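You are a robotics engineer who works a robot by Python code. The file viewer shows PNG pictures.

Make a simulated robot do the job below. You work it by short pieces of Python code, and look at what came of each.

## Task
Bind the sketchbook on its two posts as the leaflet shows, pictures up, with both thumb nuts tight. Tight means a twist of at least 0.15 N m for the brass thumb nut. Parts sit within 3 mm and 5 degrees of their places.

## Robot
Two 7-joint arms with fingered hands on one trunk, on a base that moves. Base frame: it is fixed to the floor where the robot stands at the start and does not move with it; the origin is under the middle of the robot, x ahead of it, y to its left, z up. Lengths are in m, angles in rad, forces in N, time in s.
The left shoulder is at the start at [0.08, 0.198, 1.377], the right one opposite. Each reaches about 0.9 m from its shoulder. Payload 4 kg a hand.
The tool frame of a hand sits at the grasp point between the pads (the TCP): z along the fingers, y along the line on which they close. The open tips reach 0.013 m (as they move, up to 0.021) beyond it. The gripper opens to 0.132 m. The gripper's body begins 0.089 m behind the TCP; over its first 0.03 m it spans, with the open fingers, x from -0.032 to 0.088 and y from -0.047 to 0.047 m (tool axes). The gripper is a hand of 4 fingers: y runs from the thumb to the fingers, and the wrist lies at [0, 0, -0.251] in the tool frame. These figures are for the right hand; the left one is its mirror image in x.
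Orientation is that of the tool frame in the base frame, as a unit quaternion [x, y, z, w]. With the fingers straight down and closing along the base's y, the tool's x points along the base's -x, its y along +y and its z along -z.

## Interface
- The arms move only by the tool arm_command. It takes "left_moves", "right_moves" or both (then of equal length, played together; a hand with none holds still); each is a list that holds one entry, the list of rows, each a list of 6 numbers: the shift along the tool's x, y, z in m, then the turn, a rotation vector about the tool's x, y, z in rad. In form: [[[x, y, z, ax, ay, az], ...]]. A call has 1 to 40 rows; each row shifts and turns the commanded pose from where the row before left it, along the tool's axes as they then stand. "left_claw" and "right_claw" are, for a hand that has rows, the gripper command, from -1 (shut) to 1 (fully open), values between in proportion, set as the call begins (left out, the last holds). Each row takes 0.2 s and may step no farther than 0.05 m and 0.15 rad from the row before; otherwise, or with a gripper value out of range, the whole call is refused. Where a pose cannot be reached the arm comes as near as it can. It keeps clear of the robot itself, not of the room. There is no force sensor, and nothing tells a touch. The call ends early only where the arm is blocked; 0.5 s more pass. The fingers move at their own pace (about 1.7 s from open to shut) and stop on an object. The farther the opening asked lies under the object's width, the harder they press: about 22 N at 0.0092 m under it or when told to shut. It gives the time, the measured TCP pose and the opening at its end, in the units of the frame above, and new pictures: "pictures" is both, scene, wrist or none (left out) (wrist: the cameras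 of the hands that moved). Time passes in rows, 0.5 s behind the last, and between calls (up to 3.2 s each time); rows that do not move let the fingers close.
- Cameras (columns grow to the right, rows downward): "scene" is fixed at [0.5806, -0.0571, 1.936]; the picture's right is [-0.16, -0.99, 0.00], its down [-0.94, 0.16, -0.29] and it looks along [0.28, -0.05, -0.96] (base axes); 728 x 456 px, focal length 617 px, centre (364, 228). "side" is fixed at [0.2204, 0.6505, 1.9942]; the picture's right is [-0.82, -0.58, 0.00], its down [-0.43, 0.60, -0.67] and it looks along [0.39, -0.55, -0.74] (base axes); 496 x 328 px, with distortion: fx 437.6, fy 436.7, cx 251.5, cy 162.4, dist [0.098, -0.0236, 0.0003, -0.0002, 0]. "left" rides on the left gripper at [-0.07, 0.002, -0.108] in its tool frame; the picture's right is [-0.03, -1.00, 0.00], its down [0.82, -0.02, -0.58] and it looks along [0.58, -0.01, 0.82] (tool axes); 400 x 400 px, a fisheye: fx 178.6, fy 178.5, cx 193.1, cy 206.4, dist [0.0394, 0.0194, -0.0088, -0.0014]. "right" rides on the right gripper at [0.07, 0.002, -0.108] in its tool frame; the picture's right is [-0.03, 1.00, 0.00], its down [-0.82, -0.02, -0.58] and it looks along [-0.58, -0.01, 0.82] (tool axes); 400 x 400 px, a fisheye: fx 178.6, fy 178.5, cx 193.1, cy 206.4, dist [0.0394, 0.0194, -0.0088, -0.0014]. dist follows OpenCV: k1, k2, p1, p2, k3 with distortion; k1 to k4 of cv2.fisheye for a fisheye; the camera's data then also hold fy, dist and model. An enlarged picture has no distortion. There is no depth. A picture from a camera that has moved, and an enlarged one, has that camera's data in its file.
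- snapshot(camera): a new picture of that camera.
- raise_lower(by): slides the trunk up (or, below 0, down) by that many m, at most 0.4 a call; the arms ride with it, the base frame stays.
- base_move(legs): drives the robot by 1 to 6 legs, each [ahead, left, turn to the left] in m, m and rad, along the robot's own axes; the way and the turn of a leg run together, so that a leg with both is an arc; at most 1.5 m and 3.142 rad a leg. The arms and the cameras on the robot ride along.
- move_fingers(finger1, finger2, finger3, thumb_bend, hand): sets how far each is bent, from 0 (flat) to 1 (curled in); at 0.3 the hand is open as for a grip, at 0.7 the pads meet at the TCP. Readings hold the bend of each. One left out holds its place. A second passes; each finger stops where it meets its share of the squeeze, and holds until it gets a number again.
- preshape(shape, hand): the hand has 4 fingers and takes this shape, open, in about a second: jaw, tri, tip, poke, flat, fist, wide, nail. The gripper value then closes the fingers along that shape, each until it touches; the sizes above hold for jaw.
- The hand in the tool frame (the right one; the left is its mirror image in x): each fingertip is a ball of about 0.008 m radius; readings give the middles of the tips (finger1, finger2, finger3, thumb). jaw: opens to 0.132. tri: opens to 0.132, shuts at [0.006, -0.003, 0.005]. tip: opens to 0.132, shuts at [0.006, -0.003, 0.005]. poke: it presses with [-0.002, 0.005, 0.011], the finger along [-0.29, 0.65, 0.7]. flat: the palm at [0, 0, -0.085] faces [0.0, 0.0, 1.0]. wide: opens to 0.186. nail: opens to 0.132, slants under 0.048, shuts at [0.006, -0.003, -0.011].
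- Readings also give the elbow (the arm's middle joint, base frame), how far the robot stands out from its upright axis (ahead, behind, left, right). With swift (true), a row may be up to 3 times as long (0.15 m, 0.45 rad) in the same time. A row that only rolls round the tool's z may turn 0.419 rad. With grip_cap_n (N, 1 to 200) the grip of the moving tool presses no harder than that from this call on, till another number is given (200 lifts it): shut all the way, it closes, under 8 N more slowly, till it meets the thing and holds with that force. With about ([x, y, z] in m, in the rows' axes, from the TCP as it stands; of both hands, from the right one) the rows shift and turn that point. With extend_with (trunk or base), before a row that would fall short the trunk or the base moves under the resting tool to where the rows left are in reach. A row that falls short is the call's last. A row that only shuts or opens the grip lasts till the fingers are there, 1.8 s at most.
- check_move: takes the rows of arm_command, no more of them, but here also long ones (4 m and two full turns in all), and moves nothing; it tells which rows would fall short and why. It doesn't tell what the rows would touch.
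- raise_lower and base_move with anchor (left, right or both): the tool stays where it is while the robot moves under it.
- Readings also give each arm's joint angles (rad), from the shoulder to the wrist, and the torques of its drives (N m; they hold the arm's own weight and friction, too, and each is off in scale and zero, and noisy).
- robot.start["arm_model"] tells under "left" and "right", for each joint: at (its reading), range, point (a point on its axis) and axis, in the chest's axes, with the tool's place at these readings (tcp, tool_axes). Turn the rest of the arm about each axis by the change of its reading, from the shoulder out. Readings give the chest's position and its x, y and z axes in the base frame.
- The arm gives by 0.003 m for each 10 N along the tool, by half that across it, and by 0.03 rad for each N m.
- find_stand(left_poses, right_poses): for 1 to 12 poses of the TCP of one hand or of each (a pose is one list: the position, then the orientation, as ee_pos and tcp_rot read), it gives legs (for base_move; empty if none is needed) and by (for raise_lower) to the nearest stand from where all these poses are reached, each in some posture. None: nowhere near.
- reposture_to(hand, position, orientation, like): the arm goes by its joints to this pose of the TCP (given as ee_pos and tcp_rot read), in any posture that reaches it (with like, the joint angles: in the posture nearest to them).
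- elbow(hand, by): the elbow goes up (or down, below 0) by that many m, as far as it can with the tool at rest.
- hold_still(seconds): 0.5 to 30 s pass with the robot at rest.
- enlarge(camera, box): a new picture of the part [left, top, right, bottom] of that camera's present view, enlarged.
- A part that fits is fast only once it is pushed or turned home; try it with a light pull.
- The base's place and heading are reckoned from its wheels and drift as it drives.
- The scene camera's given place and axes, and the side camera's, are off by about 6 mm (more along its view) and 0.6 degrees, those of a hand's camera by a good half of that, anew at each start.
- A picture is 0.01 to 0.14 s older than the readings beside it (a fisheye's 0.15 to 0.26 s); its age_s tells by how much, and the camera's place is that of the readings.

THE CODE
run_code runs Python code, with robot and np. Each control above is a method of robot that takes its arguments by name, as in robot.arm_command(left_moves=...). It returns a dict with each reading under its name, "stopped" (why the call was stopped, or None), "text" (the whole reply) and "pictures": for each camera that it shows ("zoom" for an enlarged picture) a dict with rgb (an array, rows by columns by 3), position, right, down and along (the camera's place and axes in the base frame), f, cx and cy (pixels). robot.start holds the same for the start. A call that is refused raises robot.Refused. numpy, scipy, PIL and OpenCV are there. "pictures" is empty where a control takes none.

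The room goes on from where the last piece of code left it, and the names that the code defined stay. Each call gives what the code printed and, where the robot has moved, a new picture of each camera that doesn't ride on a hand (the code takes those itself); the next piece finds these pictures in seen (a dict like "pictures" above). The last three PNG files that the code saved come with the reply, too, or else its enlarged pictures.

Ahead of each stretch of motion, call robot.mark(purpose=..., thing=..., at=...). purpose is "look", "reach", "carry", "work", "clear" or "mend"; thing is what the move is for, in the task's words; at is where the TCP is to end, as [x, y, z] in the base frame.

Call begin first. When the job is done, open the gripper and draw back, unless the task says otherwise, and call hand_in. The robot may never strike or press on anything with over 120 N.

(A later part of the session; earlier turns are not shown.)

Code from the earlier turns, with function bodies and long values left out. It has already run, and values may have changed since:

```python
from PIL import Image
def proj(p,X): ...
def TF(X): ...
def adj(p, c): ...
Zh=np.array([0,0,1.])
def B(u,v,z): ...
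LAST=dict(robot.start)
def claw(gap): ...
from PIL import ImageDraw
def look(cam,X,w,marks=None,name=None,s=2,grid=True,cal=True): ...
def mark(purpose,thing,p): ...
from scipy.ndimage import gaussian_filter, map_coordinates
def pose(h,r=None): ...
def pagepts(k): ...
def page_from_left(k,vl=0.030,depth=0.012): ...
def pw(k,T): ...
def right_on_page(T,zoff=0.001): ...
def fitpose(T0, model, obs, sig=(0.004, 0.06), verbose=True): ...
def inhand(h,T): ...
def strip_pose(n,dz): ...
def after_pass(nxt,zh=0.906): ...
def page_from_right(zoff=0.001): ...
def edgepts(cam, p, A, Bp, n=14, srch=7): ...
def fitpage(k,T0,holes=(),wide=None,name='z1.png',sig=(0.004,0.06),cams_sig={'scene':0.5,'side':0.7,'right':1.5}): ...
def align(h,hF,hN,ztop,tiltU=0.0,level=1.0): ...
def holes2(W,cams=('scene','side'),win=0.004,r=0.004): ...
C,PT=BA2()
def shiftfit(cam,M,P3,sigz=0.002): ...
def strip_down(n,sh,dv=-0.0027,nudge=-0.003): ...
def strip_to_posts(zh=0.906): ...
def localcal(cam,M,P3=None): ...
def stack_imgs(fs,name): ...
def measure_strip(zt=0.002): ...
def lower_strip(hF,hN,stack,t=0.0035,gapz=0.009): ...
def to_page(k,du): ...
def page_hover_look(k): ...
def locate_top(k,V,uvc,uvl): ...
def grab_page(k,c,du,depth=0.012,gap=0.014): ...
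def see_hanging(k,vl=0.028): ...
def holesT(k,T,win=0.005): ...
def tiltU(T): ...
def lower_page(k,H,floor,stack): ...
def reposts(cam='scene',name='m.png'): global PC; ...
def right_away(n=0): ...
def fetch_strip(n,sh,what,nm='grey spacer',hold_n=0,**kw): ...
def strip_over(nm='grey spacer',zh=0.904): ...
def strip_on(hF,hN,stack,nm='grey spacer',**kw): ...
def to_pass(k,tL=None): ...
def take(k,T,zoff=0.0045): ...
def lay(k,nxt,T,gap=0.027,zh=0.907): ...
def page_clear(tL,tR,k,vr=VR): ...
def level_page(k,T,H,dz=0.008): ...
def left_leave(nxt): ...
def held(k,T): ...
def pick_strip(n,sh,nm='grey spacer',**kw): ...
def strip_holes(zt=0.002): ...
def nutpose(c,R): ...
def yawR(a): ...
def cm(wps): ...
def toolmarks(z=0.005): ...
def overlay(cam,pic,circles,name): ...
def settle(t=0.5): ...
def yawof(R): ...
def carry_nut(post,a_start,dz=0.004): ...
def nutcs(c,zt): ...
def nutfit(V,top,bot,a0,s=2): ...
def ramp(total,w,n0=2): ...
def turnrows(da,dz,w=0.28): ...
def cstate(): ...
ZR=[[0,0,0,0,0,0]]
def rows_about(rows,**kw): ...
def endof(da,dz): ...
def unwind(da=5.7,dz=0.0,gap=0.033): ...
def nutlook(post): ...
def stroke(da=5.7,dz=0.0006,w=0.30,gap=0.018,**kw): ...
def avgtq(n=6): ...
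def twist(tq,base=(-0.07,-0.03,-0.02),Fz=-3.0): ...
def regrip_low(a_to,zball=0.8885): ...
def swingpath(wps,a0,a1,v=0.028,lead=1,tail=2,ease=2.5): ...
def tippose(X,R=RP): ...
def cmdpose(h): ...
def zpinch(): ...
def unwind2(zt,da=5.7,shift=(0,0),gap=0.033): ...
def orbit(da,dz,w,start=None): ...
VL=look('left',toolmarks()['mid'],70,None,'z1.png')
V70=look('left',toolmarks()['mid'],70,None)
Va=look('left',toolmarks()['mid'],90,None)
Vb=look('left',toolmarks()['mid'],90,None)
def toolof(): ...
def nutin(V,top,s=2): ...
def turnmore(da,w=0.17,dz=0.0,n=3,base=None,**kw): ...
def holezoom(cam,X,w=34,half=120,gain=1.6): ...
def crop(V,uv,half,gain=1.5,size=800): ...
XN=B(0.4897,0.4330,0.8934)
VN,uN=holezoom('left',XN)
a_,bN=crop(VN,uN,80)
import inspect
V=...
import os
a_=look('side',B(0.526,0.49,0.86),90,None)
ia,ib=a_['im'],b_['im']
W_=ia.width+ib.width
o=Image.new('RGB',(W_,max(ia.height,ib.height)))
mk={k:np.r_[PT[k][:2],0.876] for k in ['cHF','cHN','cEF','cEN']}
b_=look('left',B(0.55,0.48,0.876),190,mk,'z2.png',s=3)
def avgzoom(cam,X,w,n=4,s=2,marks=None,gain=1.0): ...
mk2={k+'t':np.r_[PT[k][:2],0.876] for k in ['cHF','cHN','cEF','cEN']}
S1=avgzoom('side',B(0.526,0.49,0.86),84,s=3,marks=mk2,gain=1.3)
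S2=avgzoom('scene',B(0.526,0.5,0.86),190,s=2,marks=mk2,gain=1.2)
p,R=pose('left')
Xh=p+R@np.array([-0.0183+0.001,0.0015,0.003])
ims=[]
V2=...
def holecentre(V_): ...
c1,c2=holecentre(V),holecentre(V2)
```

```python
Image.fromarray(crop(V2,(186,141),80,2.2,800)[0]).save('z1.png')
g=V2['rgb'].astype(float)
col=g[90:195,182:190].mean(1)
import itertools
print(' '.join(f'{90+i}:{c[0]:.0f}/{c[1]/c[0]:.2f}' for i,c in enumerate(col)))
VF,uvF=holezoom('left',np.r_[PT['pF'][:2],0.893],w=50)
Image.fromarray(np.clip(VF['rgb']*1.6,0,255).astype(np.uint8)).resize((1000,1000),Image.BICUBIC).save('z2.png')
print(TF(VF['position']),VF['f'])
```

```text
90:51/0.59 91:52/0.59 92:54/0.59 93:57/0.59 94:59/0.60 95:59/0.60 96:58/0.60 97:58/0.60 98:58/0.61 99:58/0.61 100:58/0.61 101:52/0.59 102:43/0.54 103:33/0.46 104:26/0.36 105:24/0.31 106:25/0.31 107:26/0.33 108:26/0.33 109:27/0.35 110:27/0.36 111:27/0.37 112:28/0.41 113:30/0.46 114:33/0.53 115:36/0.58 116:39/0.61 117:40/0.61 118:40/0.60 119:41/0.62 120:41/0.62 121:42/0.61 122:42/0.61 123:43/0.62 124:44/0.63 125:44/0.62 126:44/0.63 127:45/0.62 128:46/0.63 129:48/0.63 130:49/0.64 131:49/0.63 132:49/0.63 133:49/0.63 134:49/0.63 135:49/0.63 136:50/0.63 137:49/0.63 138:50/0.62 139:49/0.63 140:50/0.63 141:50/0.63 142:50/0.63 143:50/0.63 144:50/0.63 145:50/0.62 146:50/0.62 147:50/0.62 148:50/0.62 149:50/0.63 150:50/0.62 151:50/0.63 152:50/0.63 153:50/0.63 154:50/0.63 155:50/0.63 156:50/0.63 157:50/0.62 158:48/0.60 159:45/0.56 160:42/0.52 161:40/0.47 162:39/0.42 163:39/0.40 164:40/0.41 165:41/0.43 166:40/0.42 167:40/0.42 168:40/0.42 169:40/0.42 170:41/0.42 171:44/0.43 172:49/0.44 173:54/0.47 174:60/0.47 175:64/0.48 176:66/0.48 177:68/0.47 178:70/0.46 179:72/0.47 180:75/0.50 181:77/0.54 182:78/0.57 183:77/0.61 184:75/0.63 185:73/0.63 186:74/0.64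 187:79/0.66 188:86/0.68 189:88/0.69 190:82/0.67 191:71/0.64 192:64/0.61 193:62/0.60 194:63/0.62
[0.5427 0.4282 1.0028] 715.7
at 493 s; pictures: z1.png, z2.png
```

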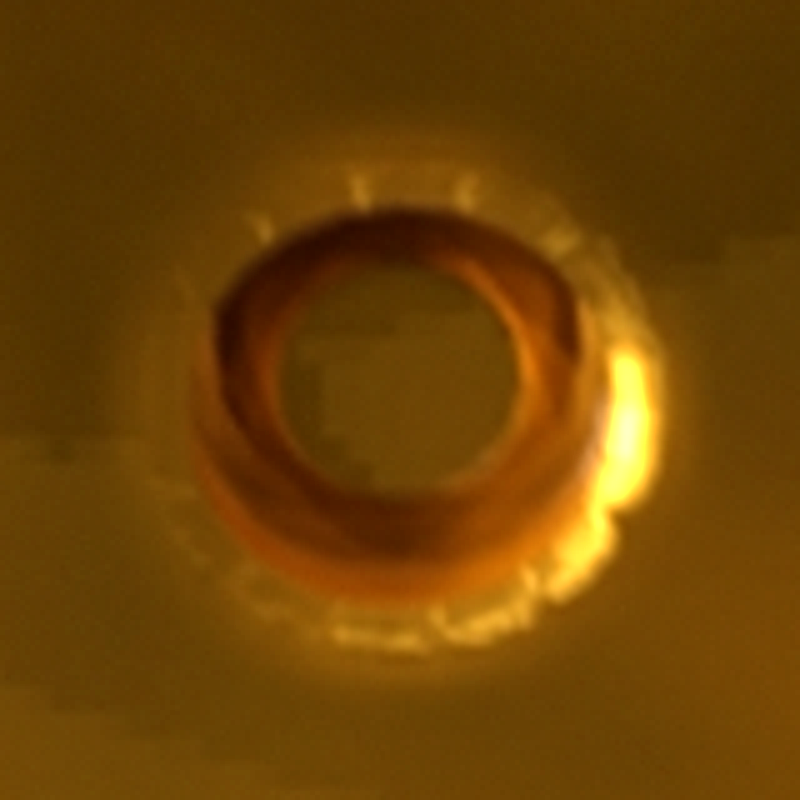

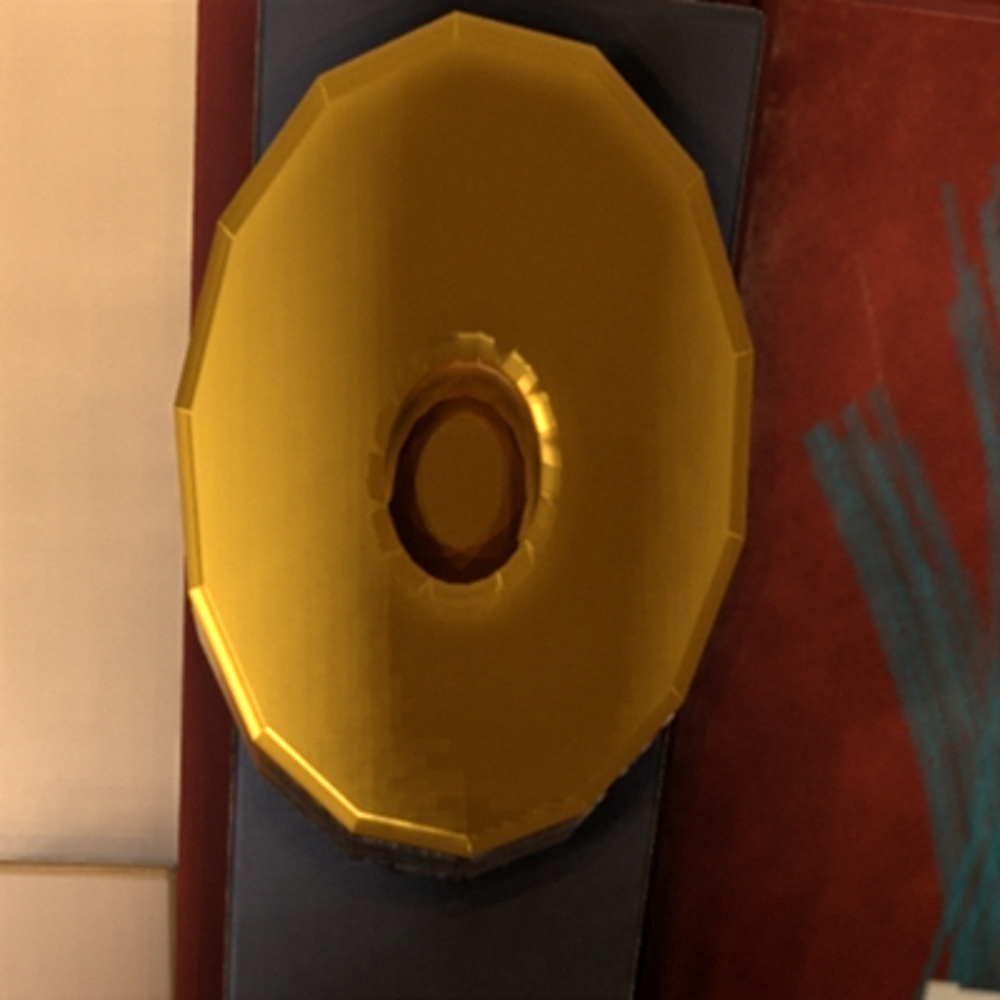

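```python
p,R=pose('left');mark('work','brass thumb nut',p+0.003*Zh)
Sa=look('side',B(0.50,0.43,0.87),50,None,s=2)
r=rows_about([[0,0,-0.002,0,0,0]]*3+ZR);cstate();print(LAST['left_fingertips'])
Sb=look('side',B(0.50,0.43,0.87),50,None,s=2)
Image.fromarray(np.vstack([np.array(Sa['im']),np.array(Sb['im'])])).save('z2.png')
V90=look('left',toolmarks()['mid'],90,None);Vz=look('left',toolmarks()['mid'],36,None)
Image.fromarray(np.hstack([np.array(V90['im']),np.clip(np.array(Vz['im'])*1.8,0,255).astype(np.uint8)])).save('z1.png')
```

```text
t 494.4 pinch at [0.4904 0.4313 0.8985] cmd [0.4904 0.433  0.8929] yaw 3.138 3.14 q7 -2.756 tq [0.29, 0.79, 6.21, 4.35, -0.45, -0.34, 0.04] tips [0.0169, 0.016, -0.0148, -0.0163]
[[-0.018, 0.0169, 0.0055], [0.0177, 0.016, 0.0044], [0.018, -0.0148, 0.0048], [-0.0191, -0.0163, 0.0045]]
at 496 s; pictures: scene, side, z2.png, z1.png
```

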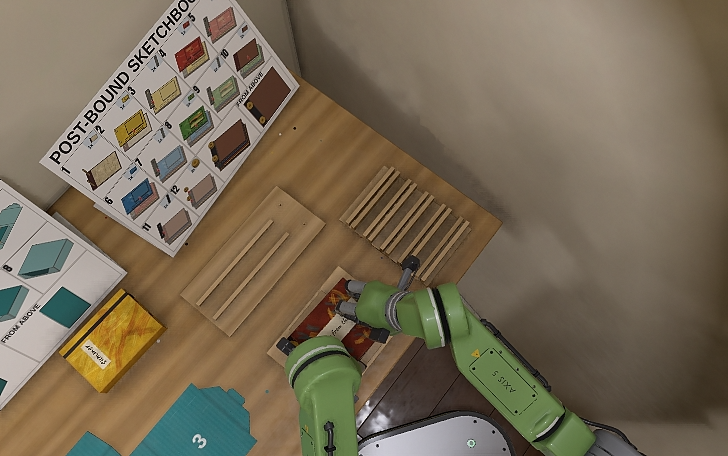

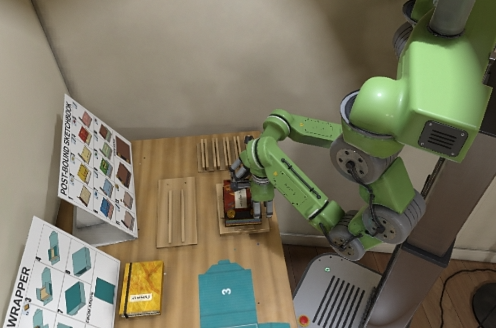

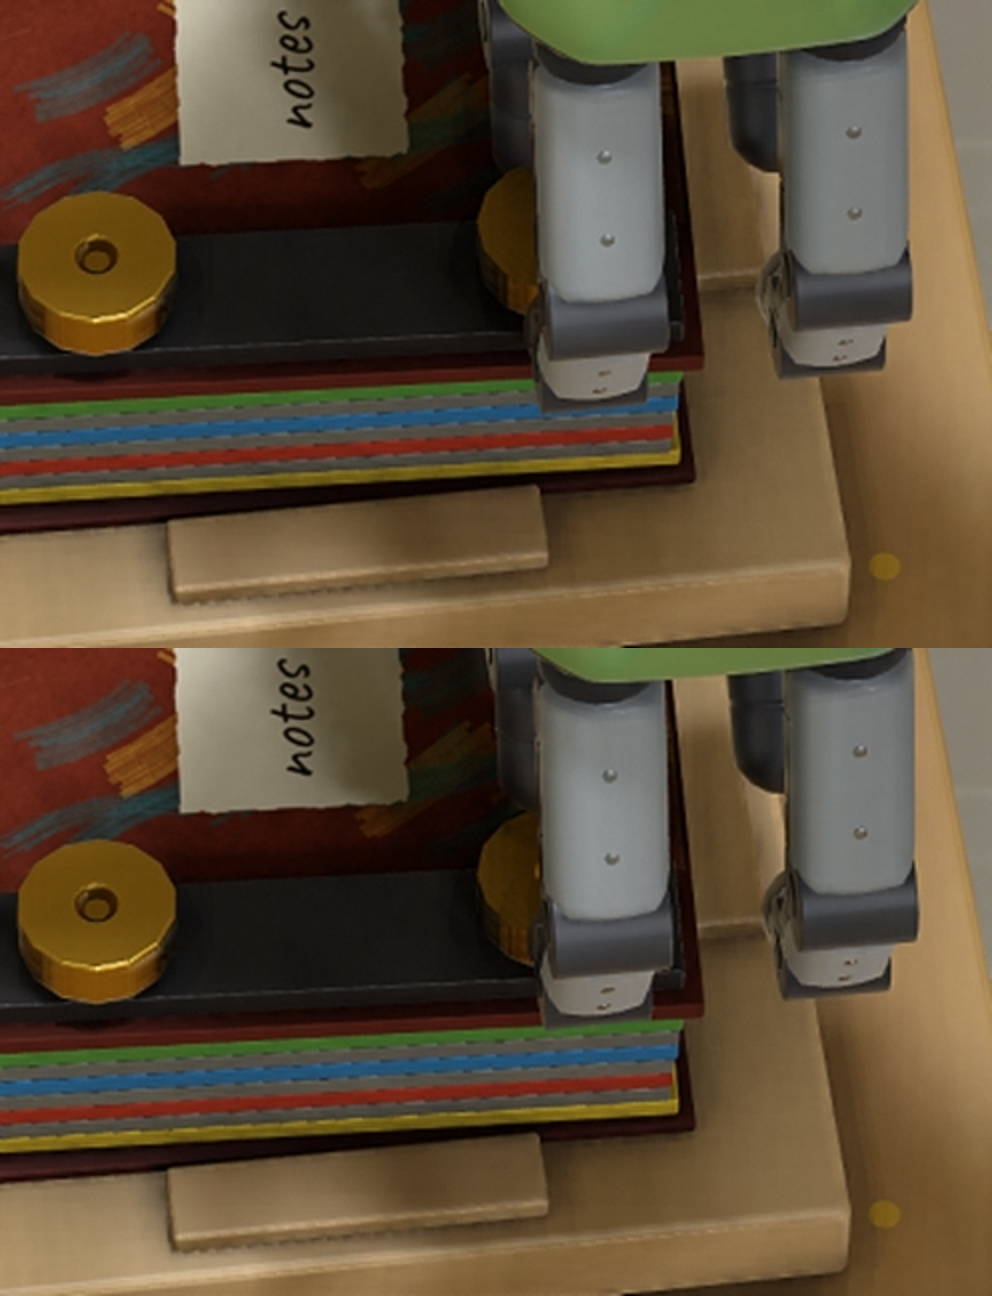

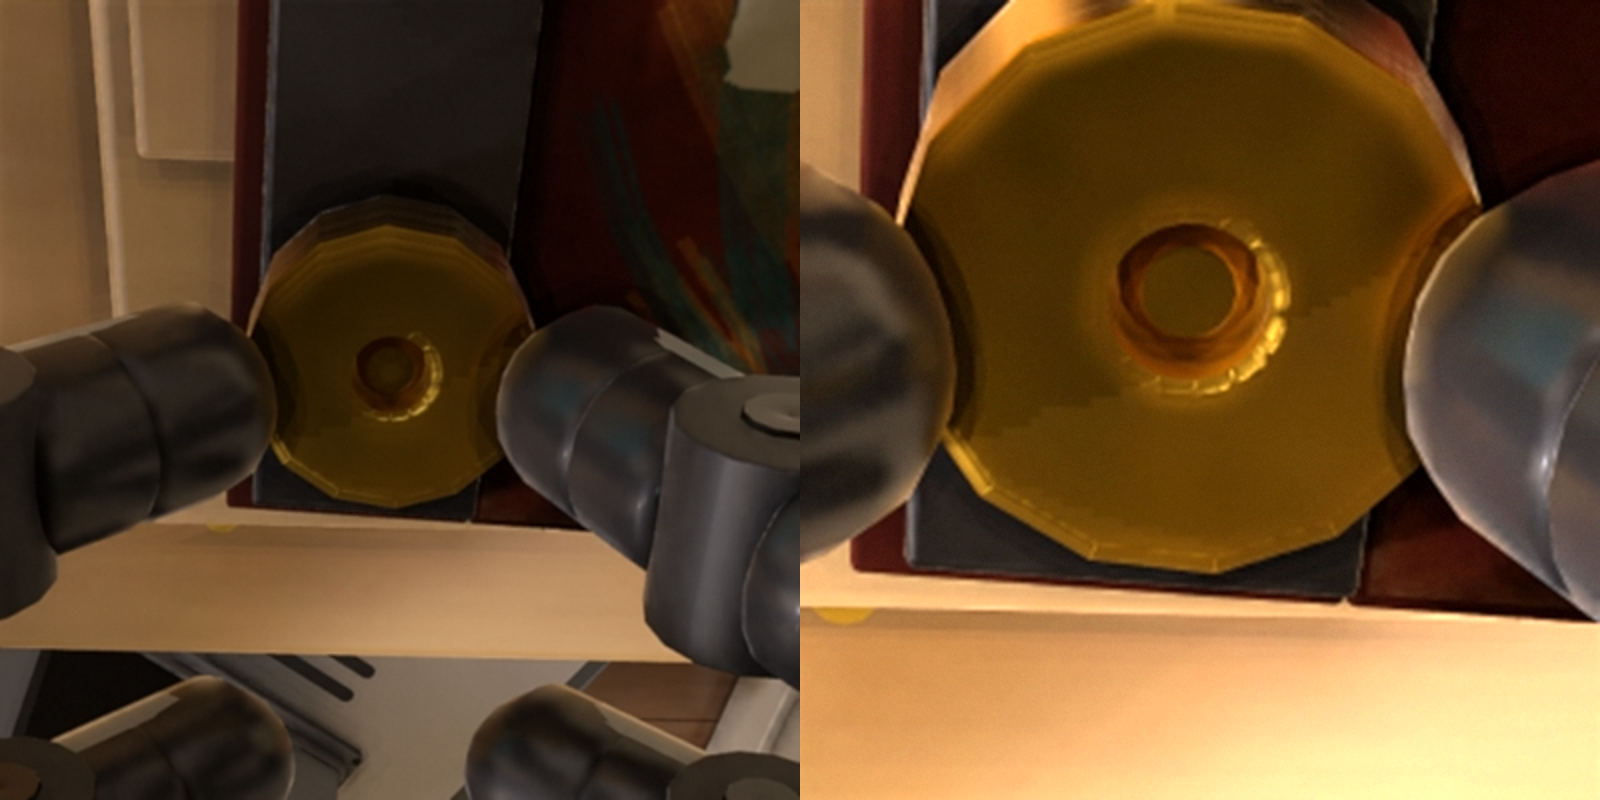

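```python
mark('reach','brass thumb nut',endof(-5.7,0.006))
r=rows_about(ZR+turnrows(-5.7,0.006,0.40),left_claw=claw(0.033));cstate()
def holeshot(name=None):
    p,R=pose('left');Vh,uv=holezoom('left',p+R@np.array([-0.0183,0.0,0.003]),w=36);return Vh
HS={}
settle();HS['a-2.56 open 34.7']=Vh=holeshot();print(TF(Vh['position']))
V90=look('left',toolmarks()['mid'],90,None)
Image.fromarray(np.hstack([np.array(V90['im']),np.array(Image.fromarray(np.clip(Vh['rgb']*1.8,0,255).astype(np.uint8)).resize((800,800),Image.BICUBIC))])).save('z1.png')
```

```text
(swift)
t 501.1 pinch at [0.4922 0.4312 0.892 ] cmd [0.4904 0.433  0.8869] yaw -2.557 -2.56 q7 2.459 tq [-0.04, 1.56, 10.02, 7.21, -0.05, 0.0, -0.02] tips [0.0233, 0.0242, -0.0232, -0.0249]
[0.5362 0.4575 1.005 ]
at 502 s; pictures: scene, side, z1.png
```

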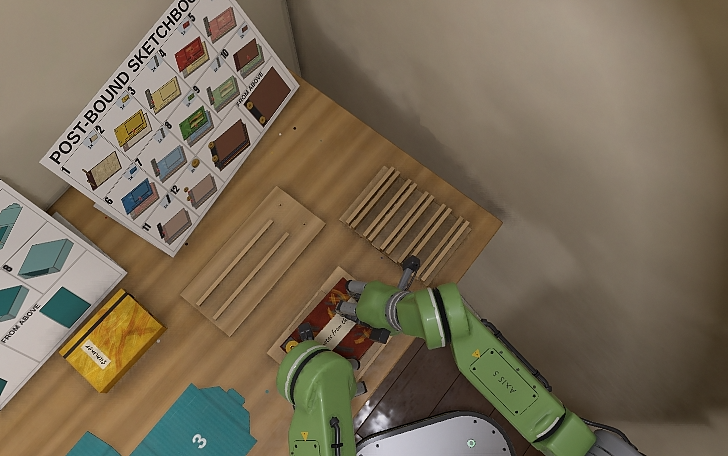

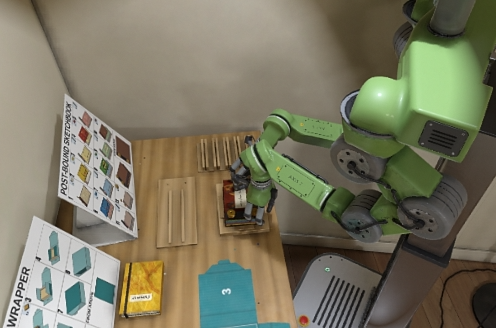

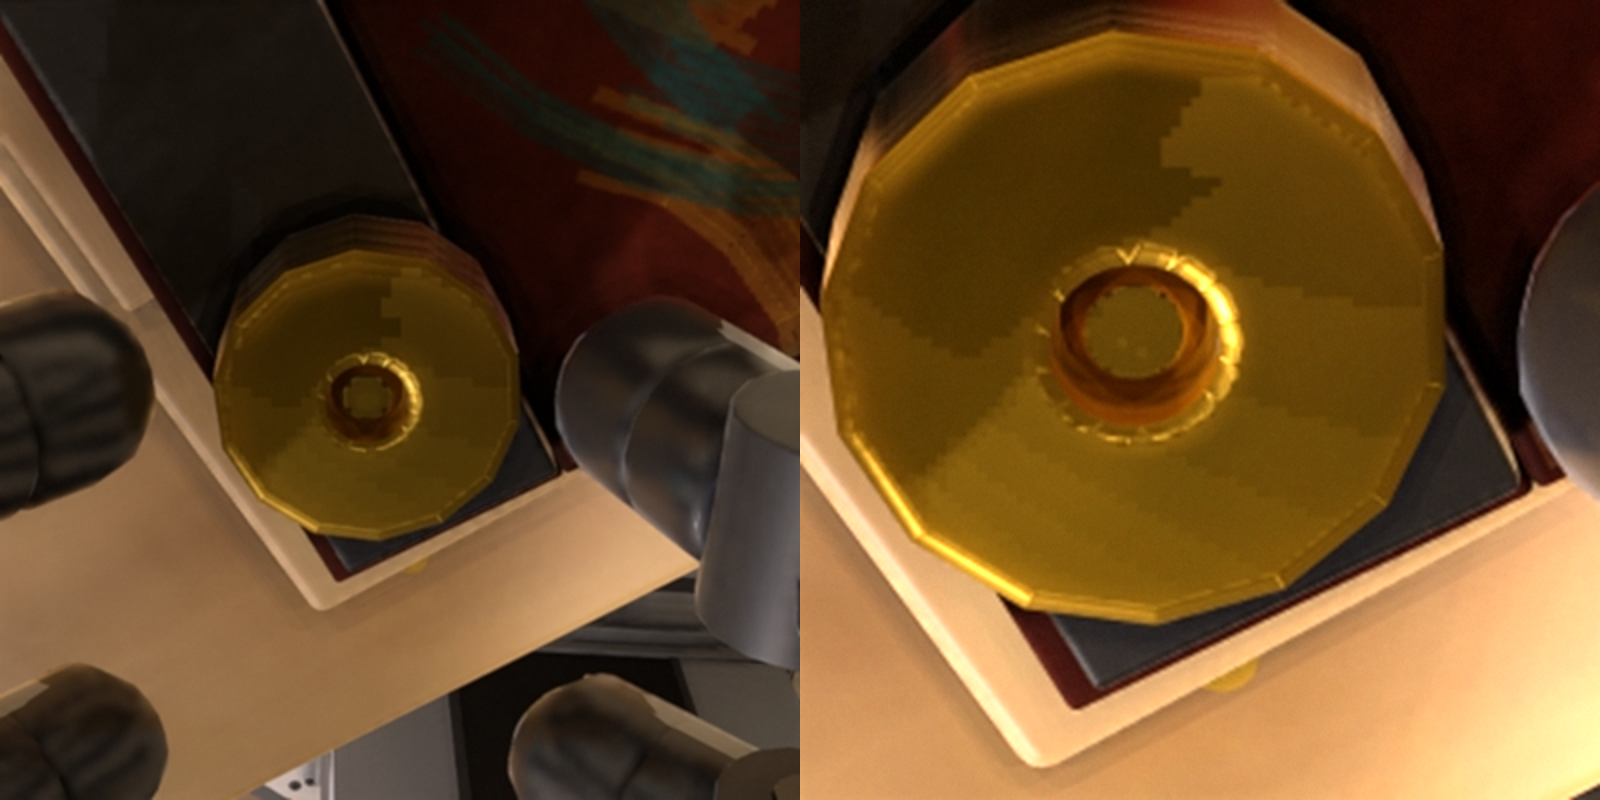

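```python
def postdepth(cam,p,guess,z=0.8925,show=None,gain=1.8):
    q=adj(p,C[cam]);g=p['rgb'].astype(float);g=np.dstack([gaussian_filter(g[...,k],0.8) for k in range(3)]);rr=g[...,1]/(g[...,0]+0.5)
    n=300;xs=(np.arange(n)-n/2)*0.00004   # 12 mm square, rectified
    def rect(c):
        X=c[None,None,:]+xs[None,:,None]*np.array([1,0,0])+xs[::-1,None,None]*np.array([0,1,0]);d=X-q['position']
        u=q['cx']+q['f']*(d@q['right'])/(d@q['along']);v=q['cy']+q['f']*(d@q['down'])/(d@q['along'])
        return u,v
    c=np.r_[guess[:2],z]
    for it in range(2):
        u,v=rect(c);r_=map_coordinates(rr,[v,u],order=1,mode='nearest');m=r_<0.52
        yy,xx=np.mgrid[:n,:n];m&=np.hypot(yy-n/2,xx-n/2)<n*0.48
        ys_,xs_=np.nonzero(m);c=c+np.array([xs[int(np.median([np.percentile(xs_,1),np.percentile(xs_,99)]))],xs[::-1][int(np.median([np.percentile(ys_,1),np.percentile(ys_,99)]))],0])
    u,v=rect(c);r_=map_coordinates(rr,[v,u],order=1,mode='nearest');col=np.dstack([map_coordinates(p['rgb'][...,k].astype(float),[v,u],order=1,mode='nearest') for k in range(3)])
    gr=gaussian_filter(r_,1.0);th=np.linspace(0,2*np.pi,72,endpoint=False)
    def best(r0,sign,span=22):
        bst=(-9,)
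        for R_ in r0:
            for dx in np.arange(-span,span+.1,1):
                dy=np.arange(-span,span+.1,1)[:,None]
                a=map_coordinates(gr,[n/2+dy+(R_+2)*np.sin(th),n/2+dx+0*dy+(R_+2)*np.cos(th)],order=1);b=map_coordinates(gr,[n/2+dy+(R_-2)*np.sin(th),n/2+dx+0*dy+(R_-2)*np.cos(th)],order=1)
                s=np.sqrt(np.clip(sign*(a-b),0,None)).mean(1);k=s.argmax()
                if s[k]>bst[0]: bst=(s[k],dx,dy[k,0],R_)
        return bst
    h=best(np.arange(74,90,1.),1,12);f_=best(np.arange(44,56,1.),-1,34)
    vd=(q['position']-c);hv=vd[:2]/vd[2];off=np.array([f_[1]-h[1],-(f_[2]-h[2])])*0.04
    dep=off@hv/(hv@hv);side=np.cross(np.r_[hv/np.linalg.norm(hv),0],np.r_[off,0])[2]
    im=Image.fromarray(np.clip(col*gain,0,255).astype(np.uint8)).resize((600,600),Image.BICUBIC);d=ImageDraw.Draw(im)
    for b in(h,f_):
        for t in th[::2]: x,y=2*(n/2+b[1]+b[3]*np.cos(t)+.5),2*(n/2+b[2]+b[3]*np.sin(t)+.5);d.ellipse([x-1,y-1,x+1,y+1],fill=(0,255,255))
    txt=f'depth {dep:.2f} mm, side {side:.2f}, view {np.degrees(np.arctan(np.linalg.norm(hv))):.0f} deg, R {h[3]*0.04:.2f} {f_[3]*0.04:.2f} at {TF(c).round(4)}';d.text((4,4),txt,fill=(0,255,255));print(txt)
    return np.array(im),dep,c
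def atpix(cam,p,uv,z=0.8925):
    q=adj(p,C[cam]);d=q['along']+(uv[0]-q['cx'])/q['f']*q['right']+(uv[1]-q['cy'])/q['f']*q['down'];return q['position']+d*(z-q['position'][2])/d[2]
tl=[]
tl.append(postdepth('left',Vh,atpix('left',Vh,(167,173)))[0])
tl.append(postdepth('left',V2,atpix('left',V2,(186,141)))[0])
tl.append(postdepth('left',Vz,atpix('left',Vz,(195,150)))[0])
tl.append(postdepth('left',VF,atpix('left',VF,(186,190)))[0])
VF2,uvF=holezoom('left',np.r_[PT['pF'][:2],0.893],w=36)
tl.append(postdepth('left',VF2,np.r_[PT['pF'][:2],0.893]+np.array([0.001,0.001,0]))[0])
Vh2=holeshot();tl.append(postdepth('left',Vh2,atpix('left',Vh,(167,173)))[0])
Image.fromarray(np.vstack([np.hstack(tl[:3]),np.hstack(tl[3:])])).save('z1.png')
```

```text
depth 1.39 mm, side -0.04, view 24 deg, R 3.40 2.04 at [0.4926 0.4305 0.8925]
depth 1.12 mm, side 0.09, view 23 deg, R 3.32 1.92 at [0.4934 0.4295 0.8925]
depth 1.35 mm, side -0.03, view 22 deg, R 3.40 2.08 at [0.4921 0.4304 0.8925]
depth 1.54 mm, side 0.03, view 13 deg, R 3.32 2.00 at [0.5642 0.4316 0.8925]
depth 1.46 mm, side -0.01, view 19 deg, R 3.40 2.04 at [0.5654 0.4326 0.8925]
depth 1.41 mm, side -0.00, view 23 deg, R 3.40 2.04 at [0.493  0.4304 0.8925]
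at 507 s; pictures: z1.png
```

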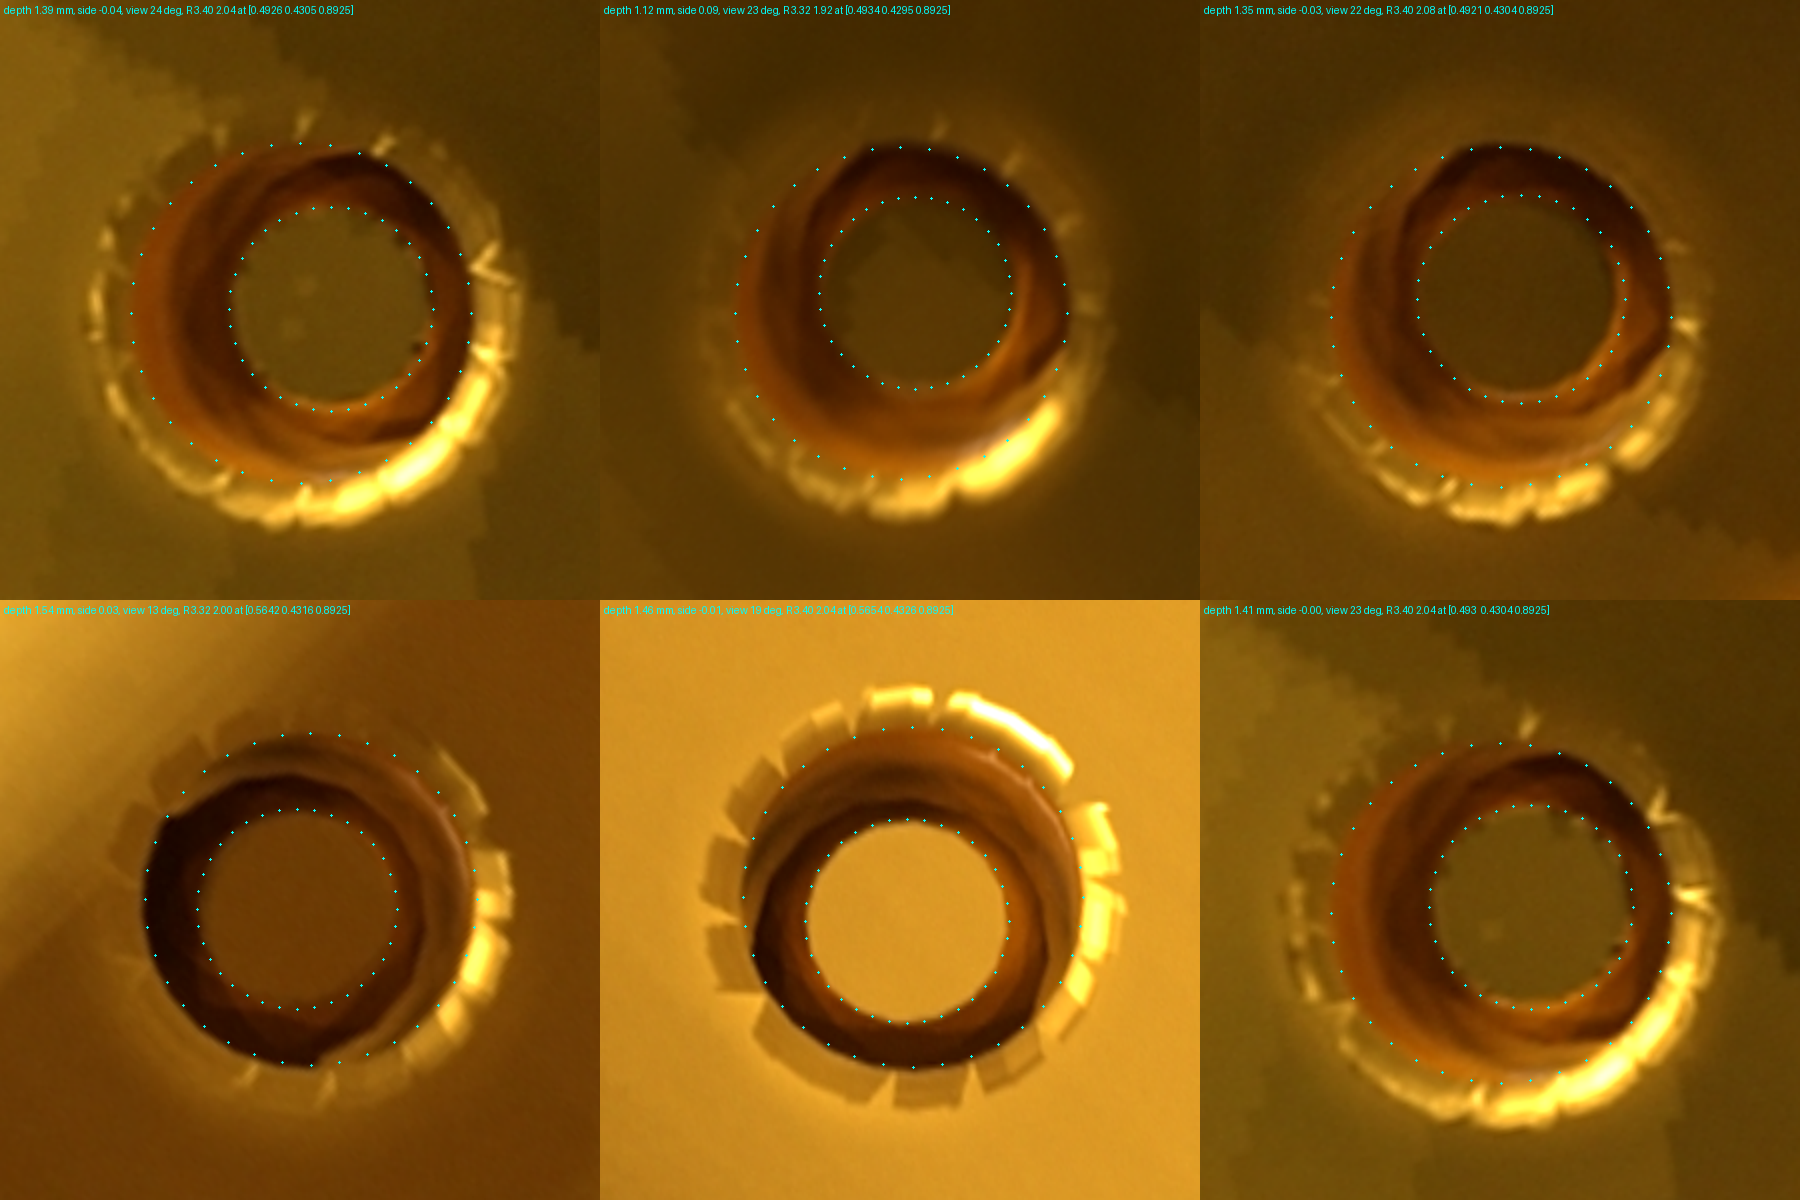

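```python
names=[k for k,v in globals().items() if not k.startswith('_') and not inspect.isfunction(v) and not inspect.ismodule(v) and not inspect.isclass(v)]
print(names[-140:])
```

```text
['pr_', 'Rr_', 'PC', 'Ms', 'Md', 'H', 'tg', 'hy', 'sx', 'sy', 'sh', 'mk', 'hF', 'hN', 'STACK', 'T0', 'wide', 'sh3', 'PT0', 'HANDPTS', 'keep', 'keepL', 'Z0', 'LWAIT', 'end', 'shk', 'V', 'c2', 'l2', 'e2', 'wp', 'GO', 'dk', 'yaw', 'LK', 'ck', 'i', 'Vs', 'sh2', 'u', 'NX', 'w', 'RN', 'Vn', 'top', 'bot', 'o', 's_', 'Xs', 'im', 'cn', 'tq0', 's0', 'cs', 'sn', 'A0', 'rows', 'VL', 'VRr', 'VS', 'Mp', 'zt', 'cN', 'RnN', 'cl', 'ZR', 'b1', 'b2', 'da', 'tq', 'tq_free', 'nn', 'Mx', 'piv', 'r0', 'r1', 'RN2', 'sc_', 'sd_', 'Lb', 'e1', 'Lt', 'Lb2', 'nL', 'cl_', 'NX0', 'Xn', 'Mf', 'ce', 'e_', 'ue', 've', 'ze', 'RP', 'TIPL', 't_', 'pm', 'Rm', 'pit', 'Rc', 'X0', 'Vr', 'Xf', 'RH', 'm_', 'V90', 'V70', 'tqr0', 'Vz', 'MOUNT', 'tqN0', 'XN', 'XF', 'VN', 'uN', 'VF', 'uF', 'bN', 'bF', 't7', 'Xh', 'ims', 'box', 'col', 'im2', 'ia', 'ib', 'W_', 'up', 'mk2', 'S1', 'S2', 'c1', 'uvF', 'Sa', 'Sb', 'HS', 'tl', 'VF2', 'Vh2']
at 507 s; pictures: none, as the robot has not moved
```

```python
tl=[]
for nm in ['VN','V70','Vn','VL','VRr','VS']:
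    P_=globals()[nm]
    if isinstance(P_,dict) and 'rgb' in P_:
        print(nm,P_['rgb'].shape,TF(P_['position']).round(4),P_['f'])
        tl.append(np.array(Image.fromarray(P_['rgb']).resize((600,600))))
print(XN,uN,TF(XN))
try:
    t_,_,_=postdepth('left',VN,atpix('left',VN,(bN[0]+532/5,bN[1]+532/5)) if False else XN)
    Image.fromarray(t_).save('z2.png')
except Exception as e: print(e)
while len(tl)%3: tl.append(np.zeros_like(tl[0]))
Image.fromarray(np.vstack([np.hstack(tl[i:i+3]) for i in range(0,len(tl),3)])).save('z1.png')
```

```text
VN (400, 400, 3) [0.4383 0.4346 1.0041] 1492.2
V70 (400, 400, 3) [0.5409 0.4463 1.0043] 961.1
Vn (400, 400, 3) [0.8151 0.6368 0.9741] 1470.1
VL (400, 400, 3) [0.541  0.4462 1.0043] 961.1
VRr (400, 400, 3) [0.3484 0.6224 0.949 ] 1492.2
VS (324, 496, 3) [ 0.597  -0.3395  1.9942] 6854.1
[0.6537 0.002  0.8934] [197.8406 201.3296] [0.4897 0.433  0.8934]
depth 0.74 mm, side -0.01, view 25 deg, R 3.00 2.04 at [0.4919 0.4319 0.8925]
at 507 s; pictures: z2.png, z1.png
```

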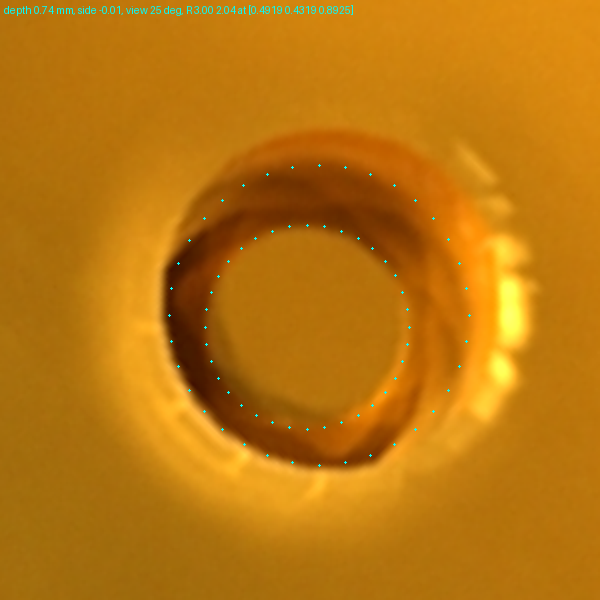

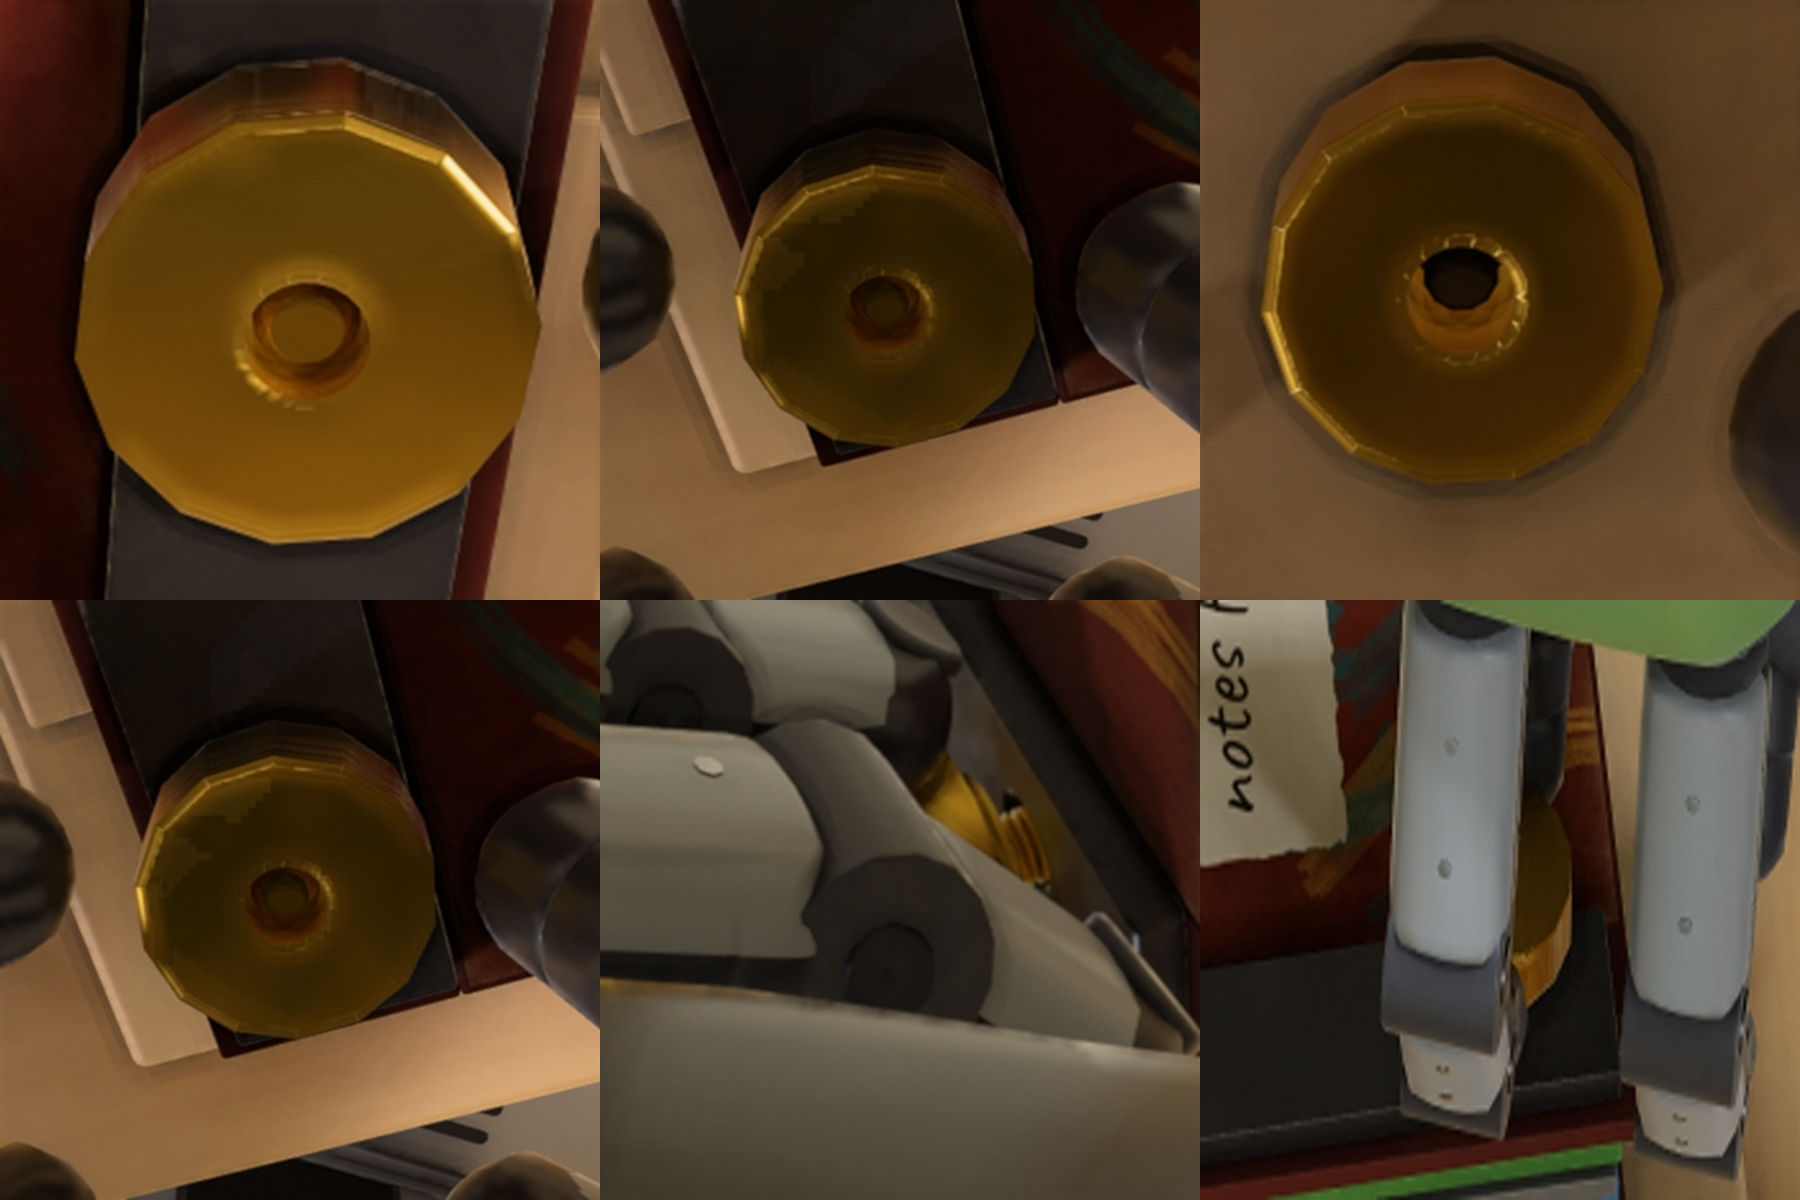

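```python
src=inspect.getsource(postdepth).replace("np.arange(74,90,1.),1,12","np.arange(83,86.5,1.),1,26").replace("np.arange(44,56,1.),-1,34","np.arange(49,53,1.),-1,44").replace("def postdepth","def postdepth2")
exec(src)
tl=[postdepth2('left',VL,atpix('left',VL,(285/1.5,(905-600)/1.5)),gain=2.5)[0],postdepth2('left',V70,atpix('left',V70,((885-600)/1.5,312/1.5)),gain=2.5)[0],postdepth2('left',VN,atpix('left',VN,(307/1.5,340/1.5)))[0],
postdepth2('left',V2,atpix('left',V2,(186,141)))[0],postdepth2('left',Vh,atpix('left',Vh,(167,173)))[0],postdepth2('left',VF2,np.r_[PT['pF'][:2],0.893]+np.array([0.001,0.001,0]))[0]]
Image.fromarray(np.vstack([np.hstack(tl[:3]),np.hstack(tl[3:])])).save('z1.png')
```

```text
depth 2.01 mm, side 0.23, view 24 deg, R 3.40 1.96 at [0.4906 0.4304 0.8925]
depth 2.00 mm, side 0.23, view 25 deg, R 3.40 1.96 at [0.4902 0.4304 0.8925]
depth 1.72 mm, side 0.04, view 25 deg, R 3.36 2.04 at [0.4919 0.4319 0.8925]
depth 1.18 mm, side -0.06, view 23 deg, R 3.32 2.00 at [0.4934 0.4295 0.8925]
depth 1.39 mm, side -0.04, view 24 deg, R 3.40 2.04 at [0.4926 0.4305 0.8925]
depth 1.46 mm, side -0.01, view 19 deg, R 3.40 2.04 at [0.5654 0.4326 0.8925]
at 507 s; pictures: z1.png
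```

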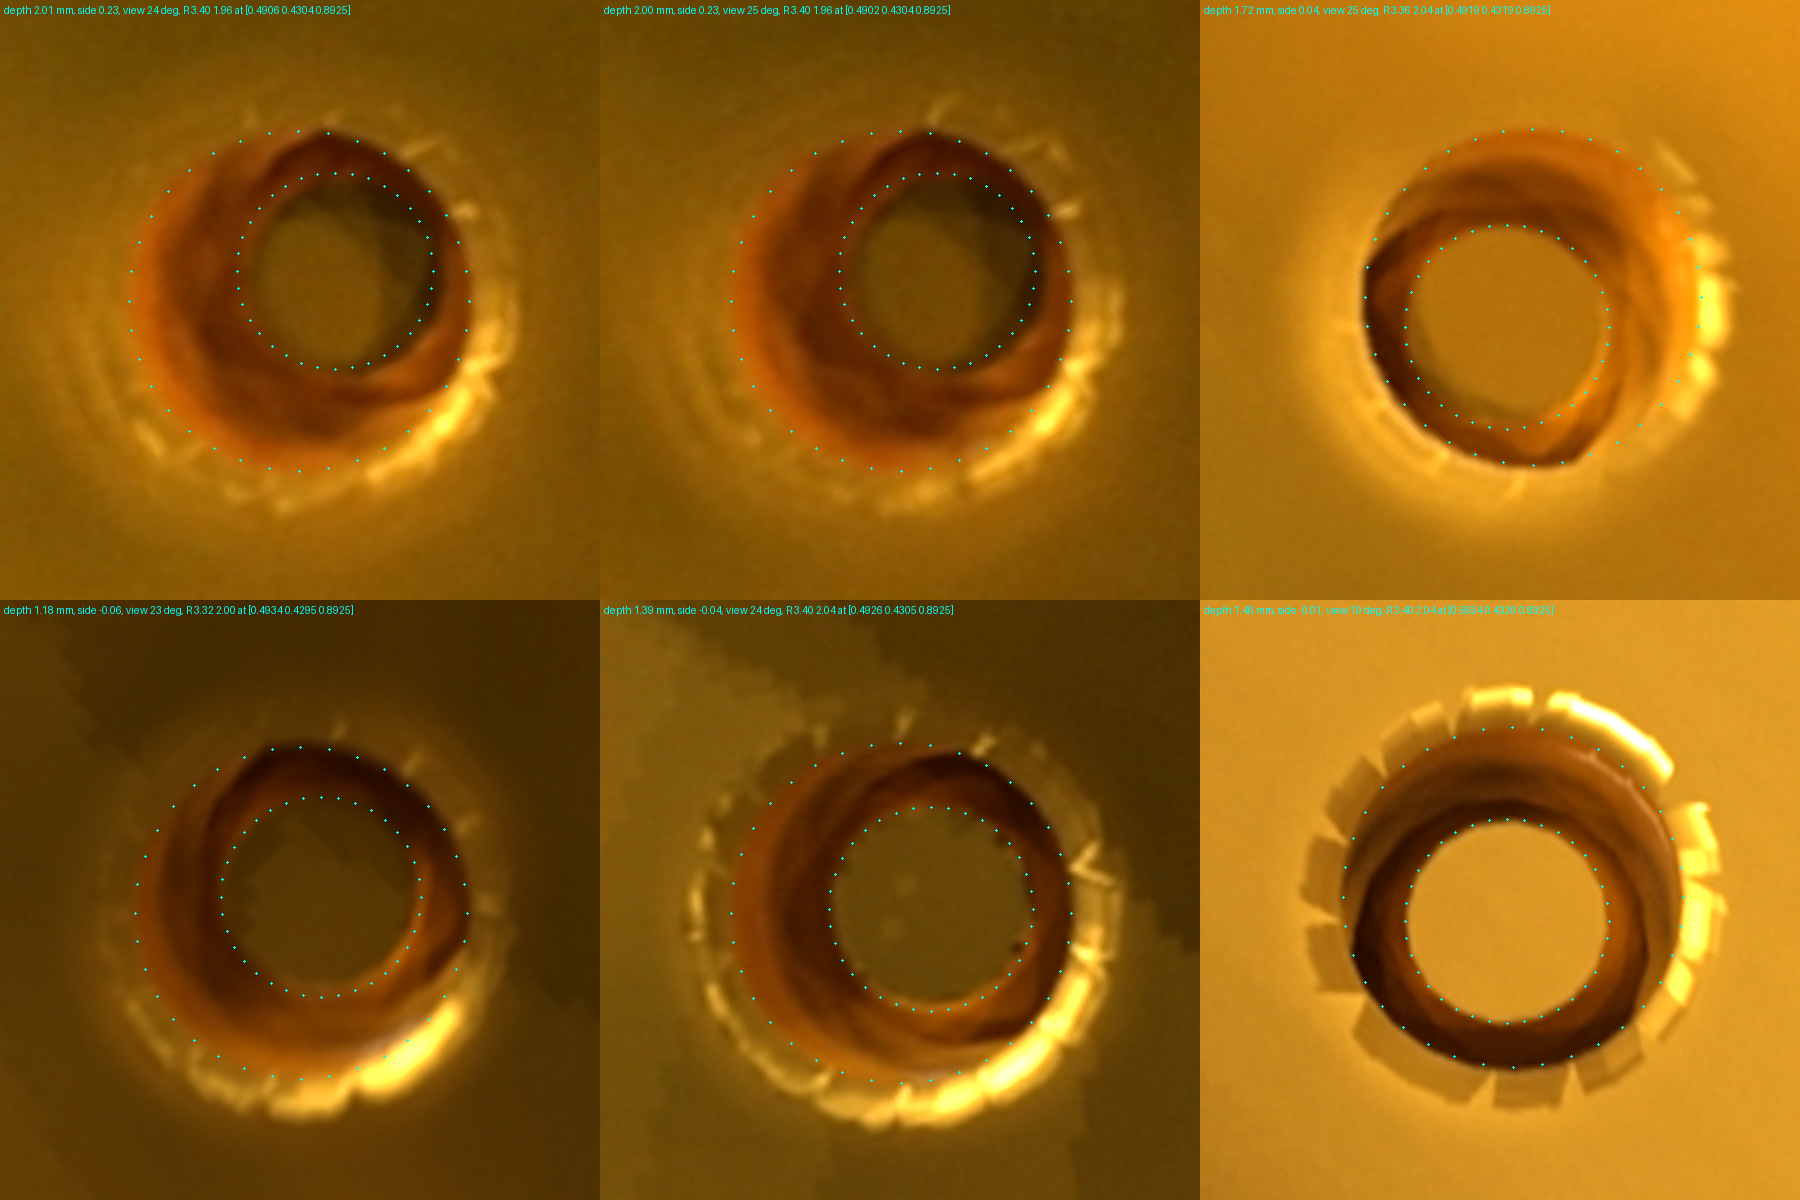

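```python
p,R=pose('left');mark('reach','brass thumb nut',p-0.004*Zh)
r=rows_about([[0.0003,-0.0005,0.002,0,0,0]]*2,left_claw=claw(0.033));cstate()
r=rows_about(ZR*2,left_claw=claw(0.020));cstate();print(LAST['left_fingertips'])
Sa=look('side',B(0.50,0.43,0.87),50,None,s=2);Va=holeshot()
p,R=pose('left');mark('work','brass thumb nut',p+0.004*Zh)
r=rows_about([[0,0,-0.002,0,0,0]]*2+ZR);cstate();print(LAST['left_fingertips'])
Sb=look('side',B(0.50,0.43,0.87),50,None,s=2);Vb=holeshot()
Image.fromarray(np.vstack([np.array(Sa['im']),np.array(Sb['im'])])).save('z2.png')
big=lambda P_:np.array(Image.fromarray(np.clip(P_['rgb']*1.8,0,255).astype(np.uint8)).resize((800,800),Image.BICUBIC))
Image.fromarray(np.hstack([big(Va),big(Vb)])).save('z1.png')
```

```text
Traceback (most recent call last):
  File "code209", line 3, in <module>
    r=rows_about([[0.0003,-0.0005,0.002,0,0,0]]*2,left_claw=claw(0.033));cstate()
                                                                         ~~~~~~^^
  File "code140", line 21, in cstate
    print('t',LAST['clock'],'pinch at',TF(p+R@NX).round(4),'cmd',TF(pc+Rc@NX).round(4),'yaw',round(yawof(R),3),round(yawof(Rc),3),'q7',LAST['left_joint angles'][6],'tq',LAST['left_joint torques'],'tips',[t[1] for t in LAST['left_fingertips']])
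                                                                                                   ~~~~~^^^
  File "code133", line 2, in yawof
    x=R[:,0];return np.arctan2(x@Vh,x@Uh)
                               ~^~~
ValueError: matmul: Input operand 1 does not have enough dimensions (has 0, gufunc core with signature (n?,k),(k,m?)->(n?,m?) requires 1)
at 508 s; pictures: scene, side
```

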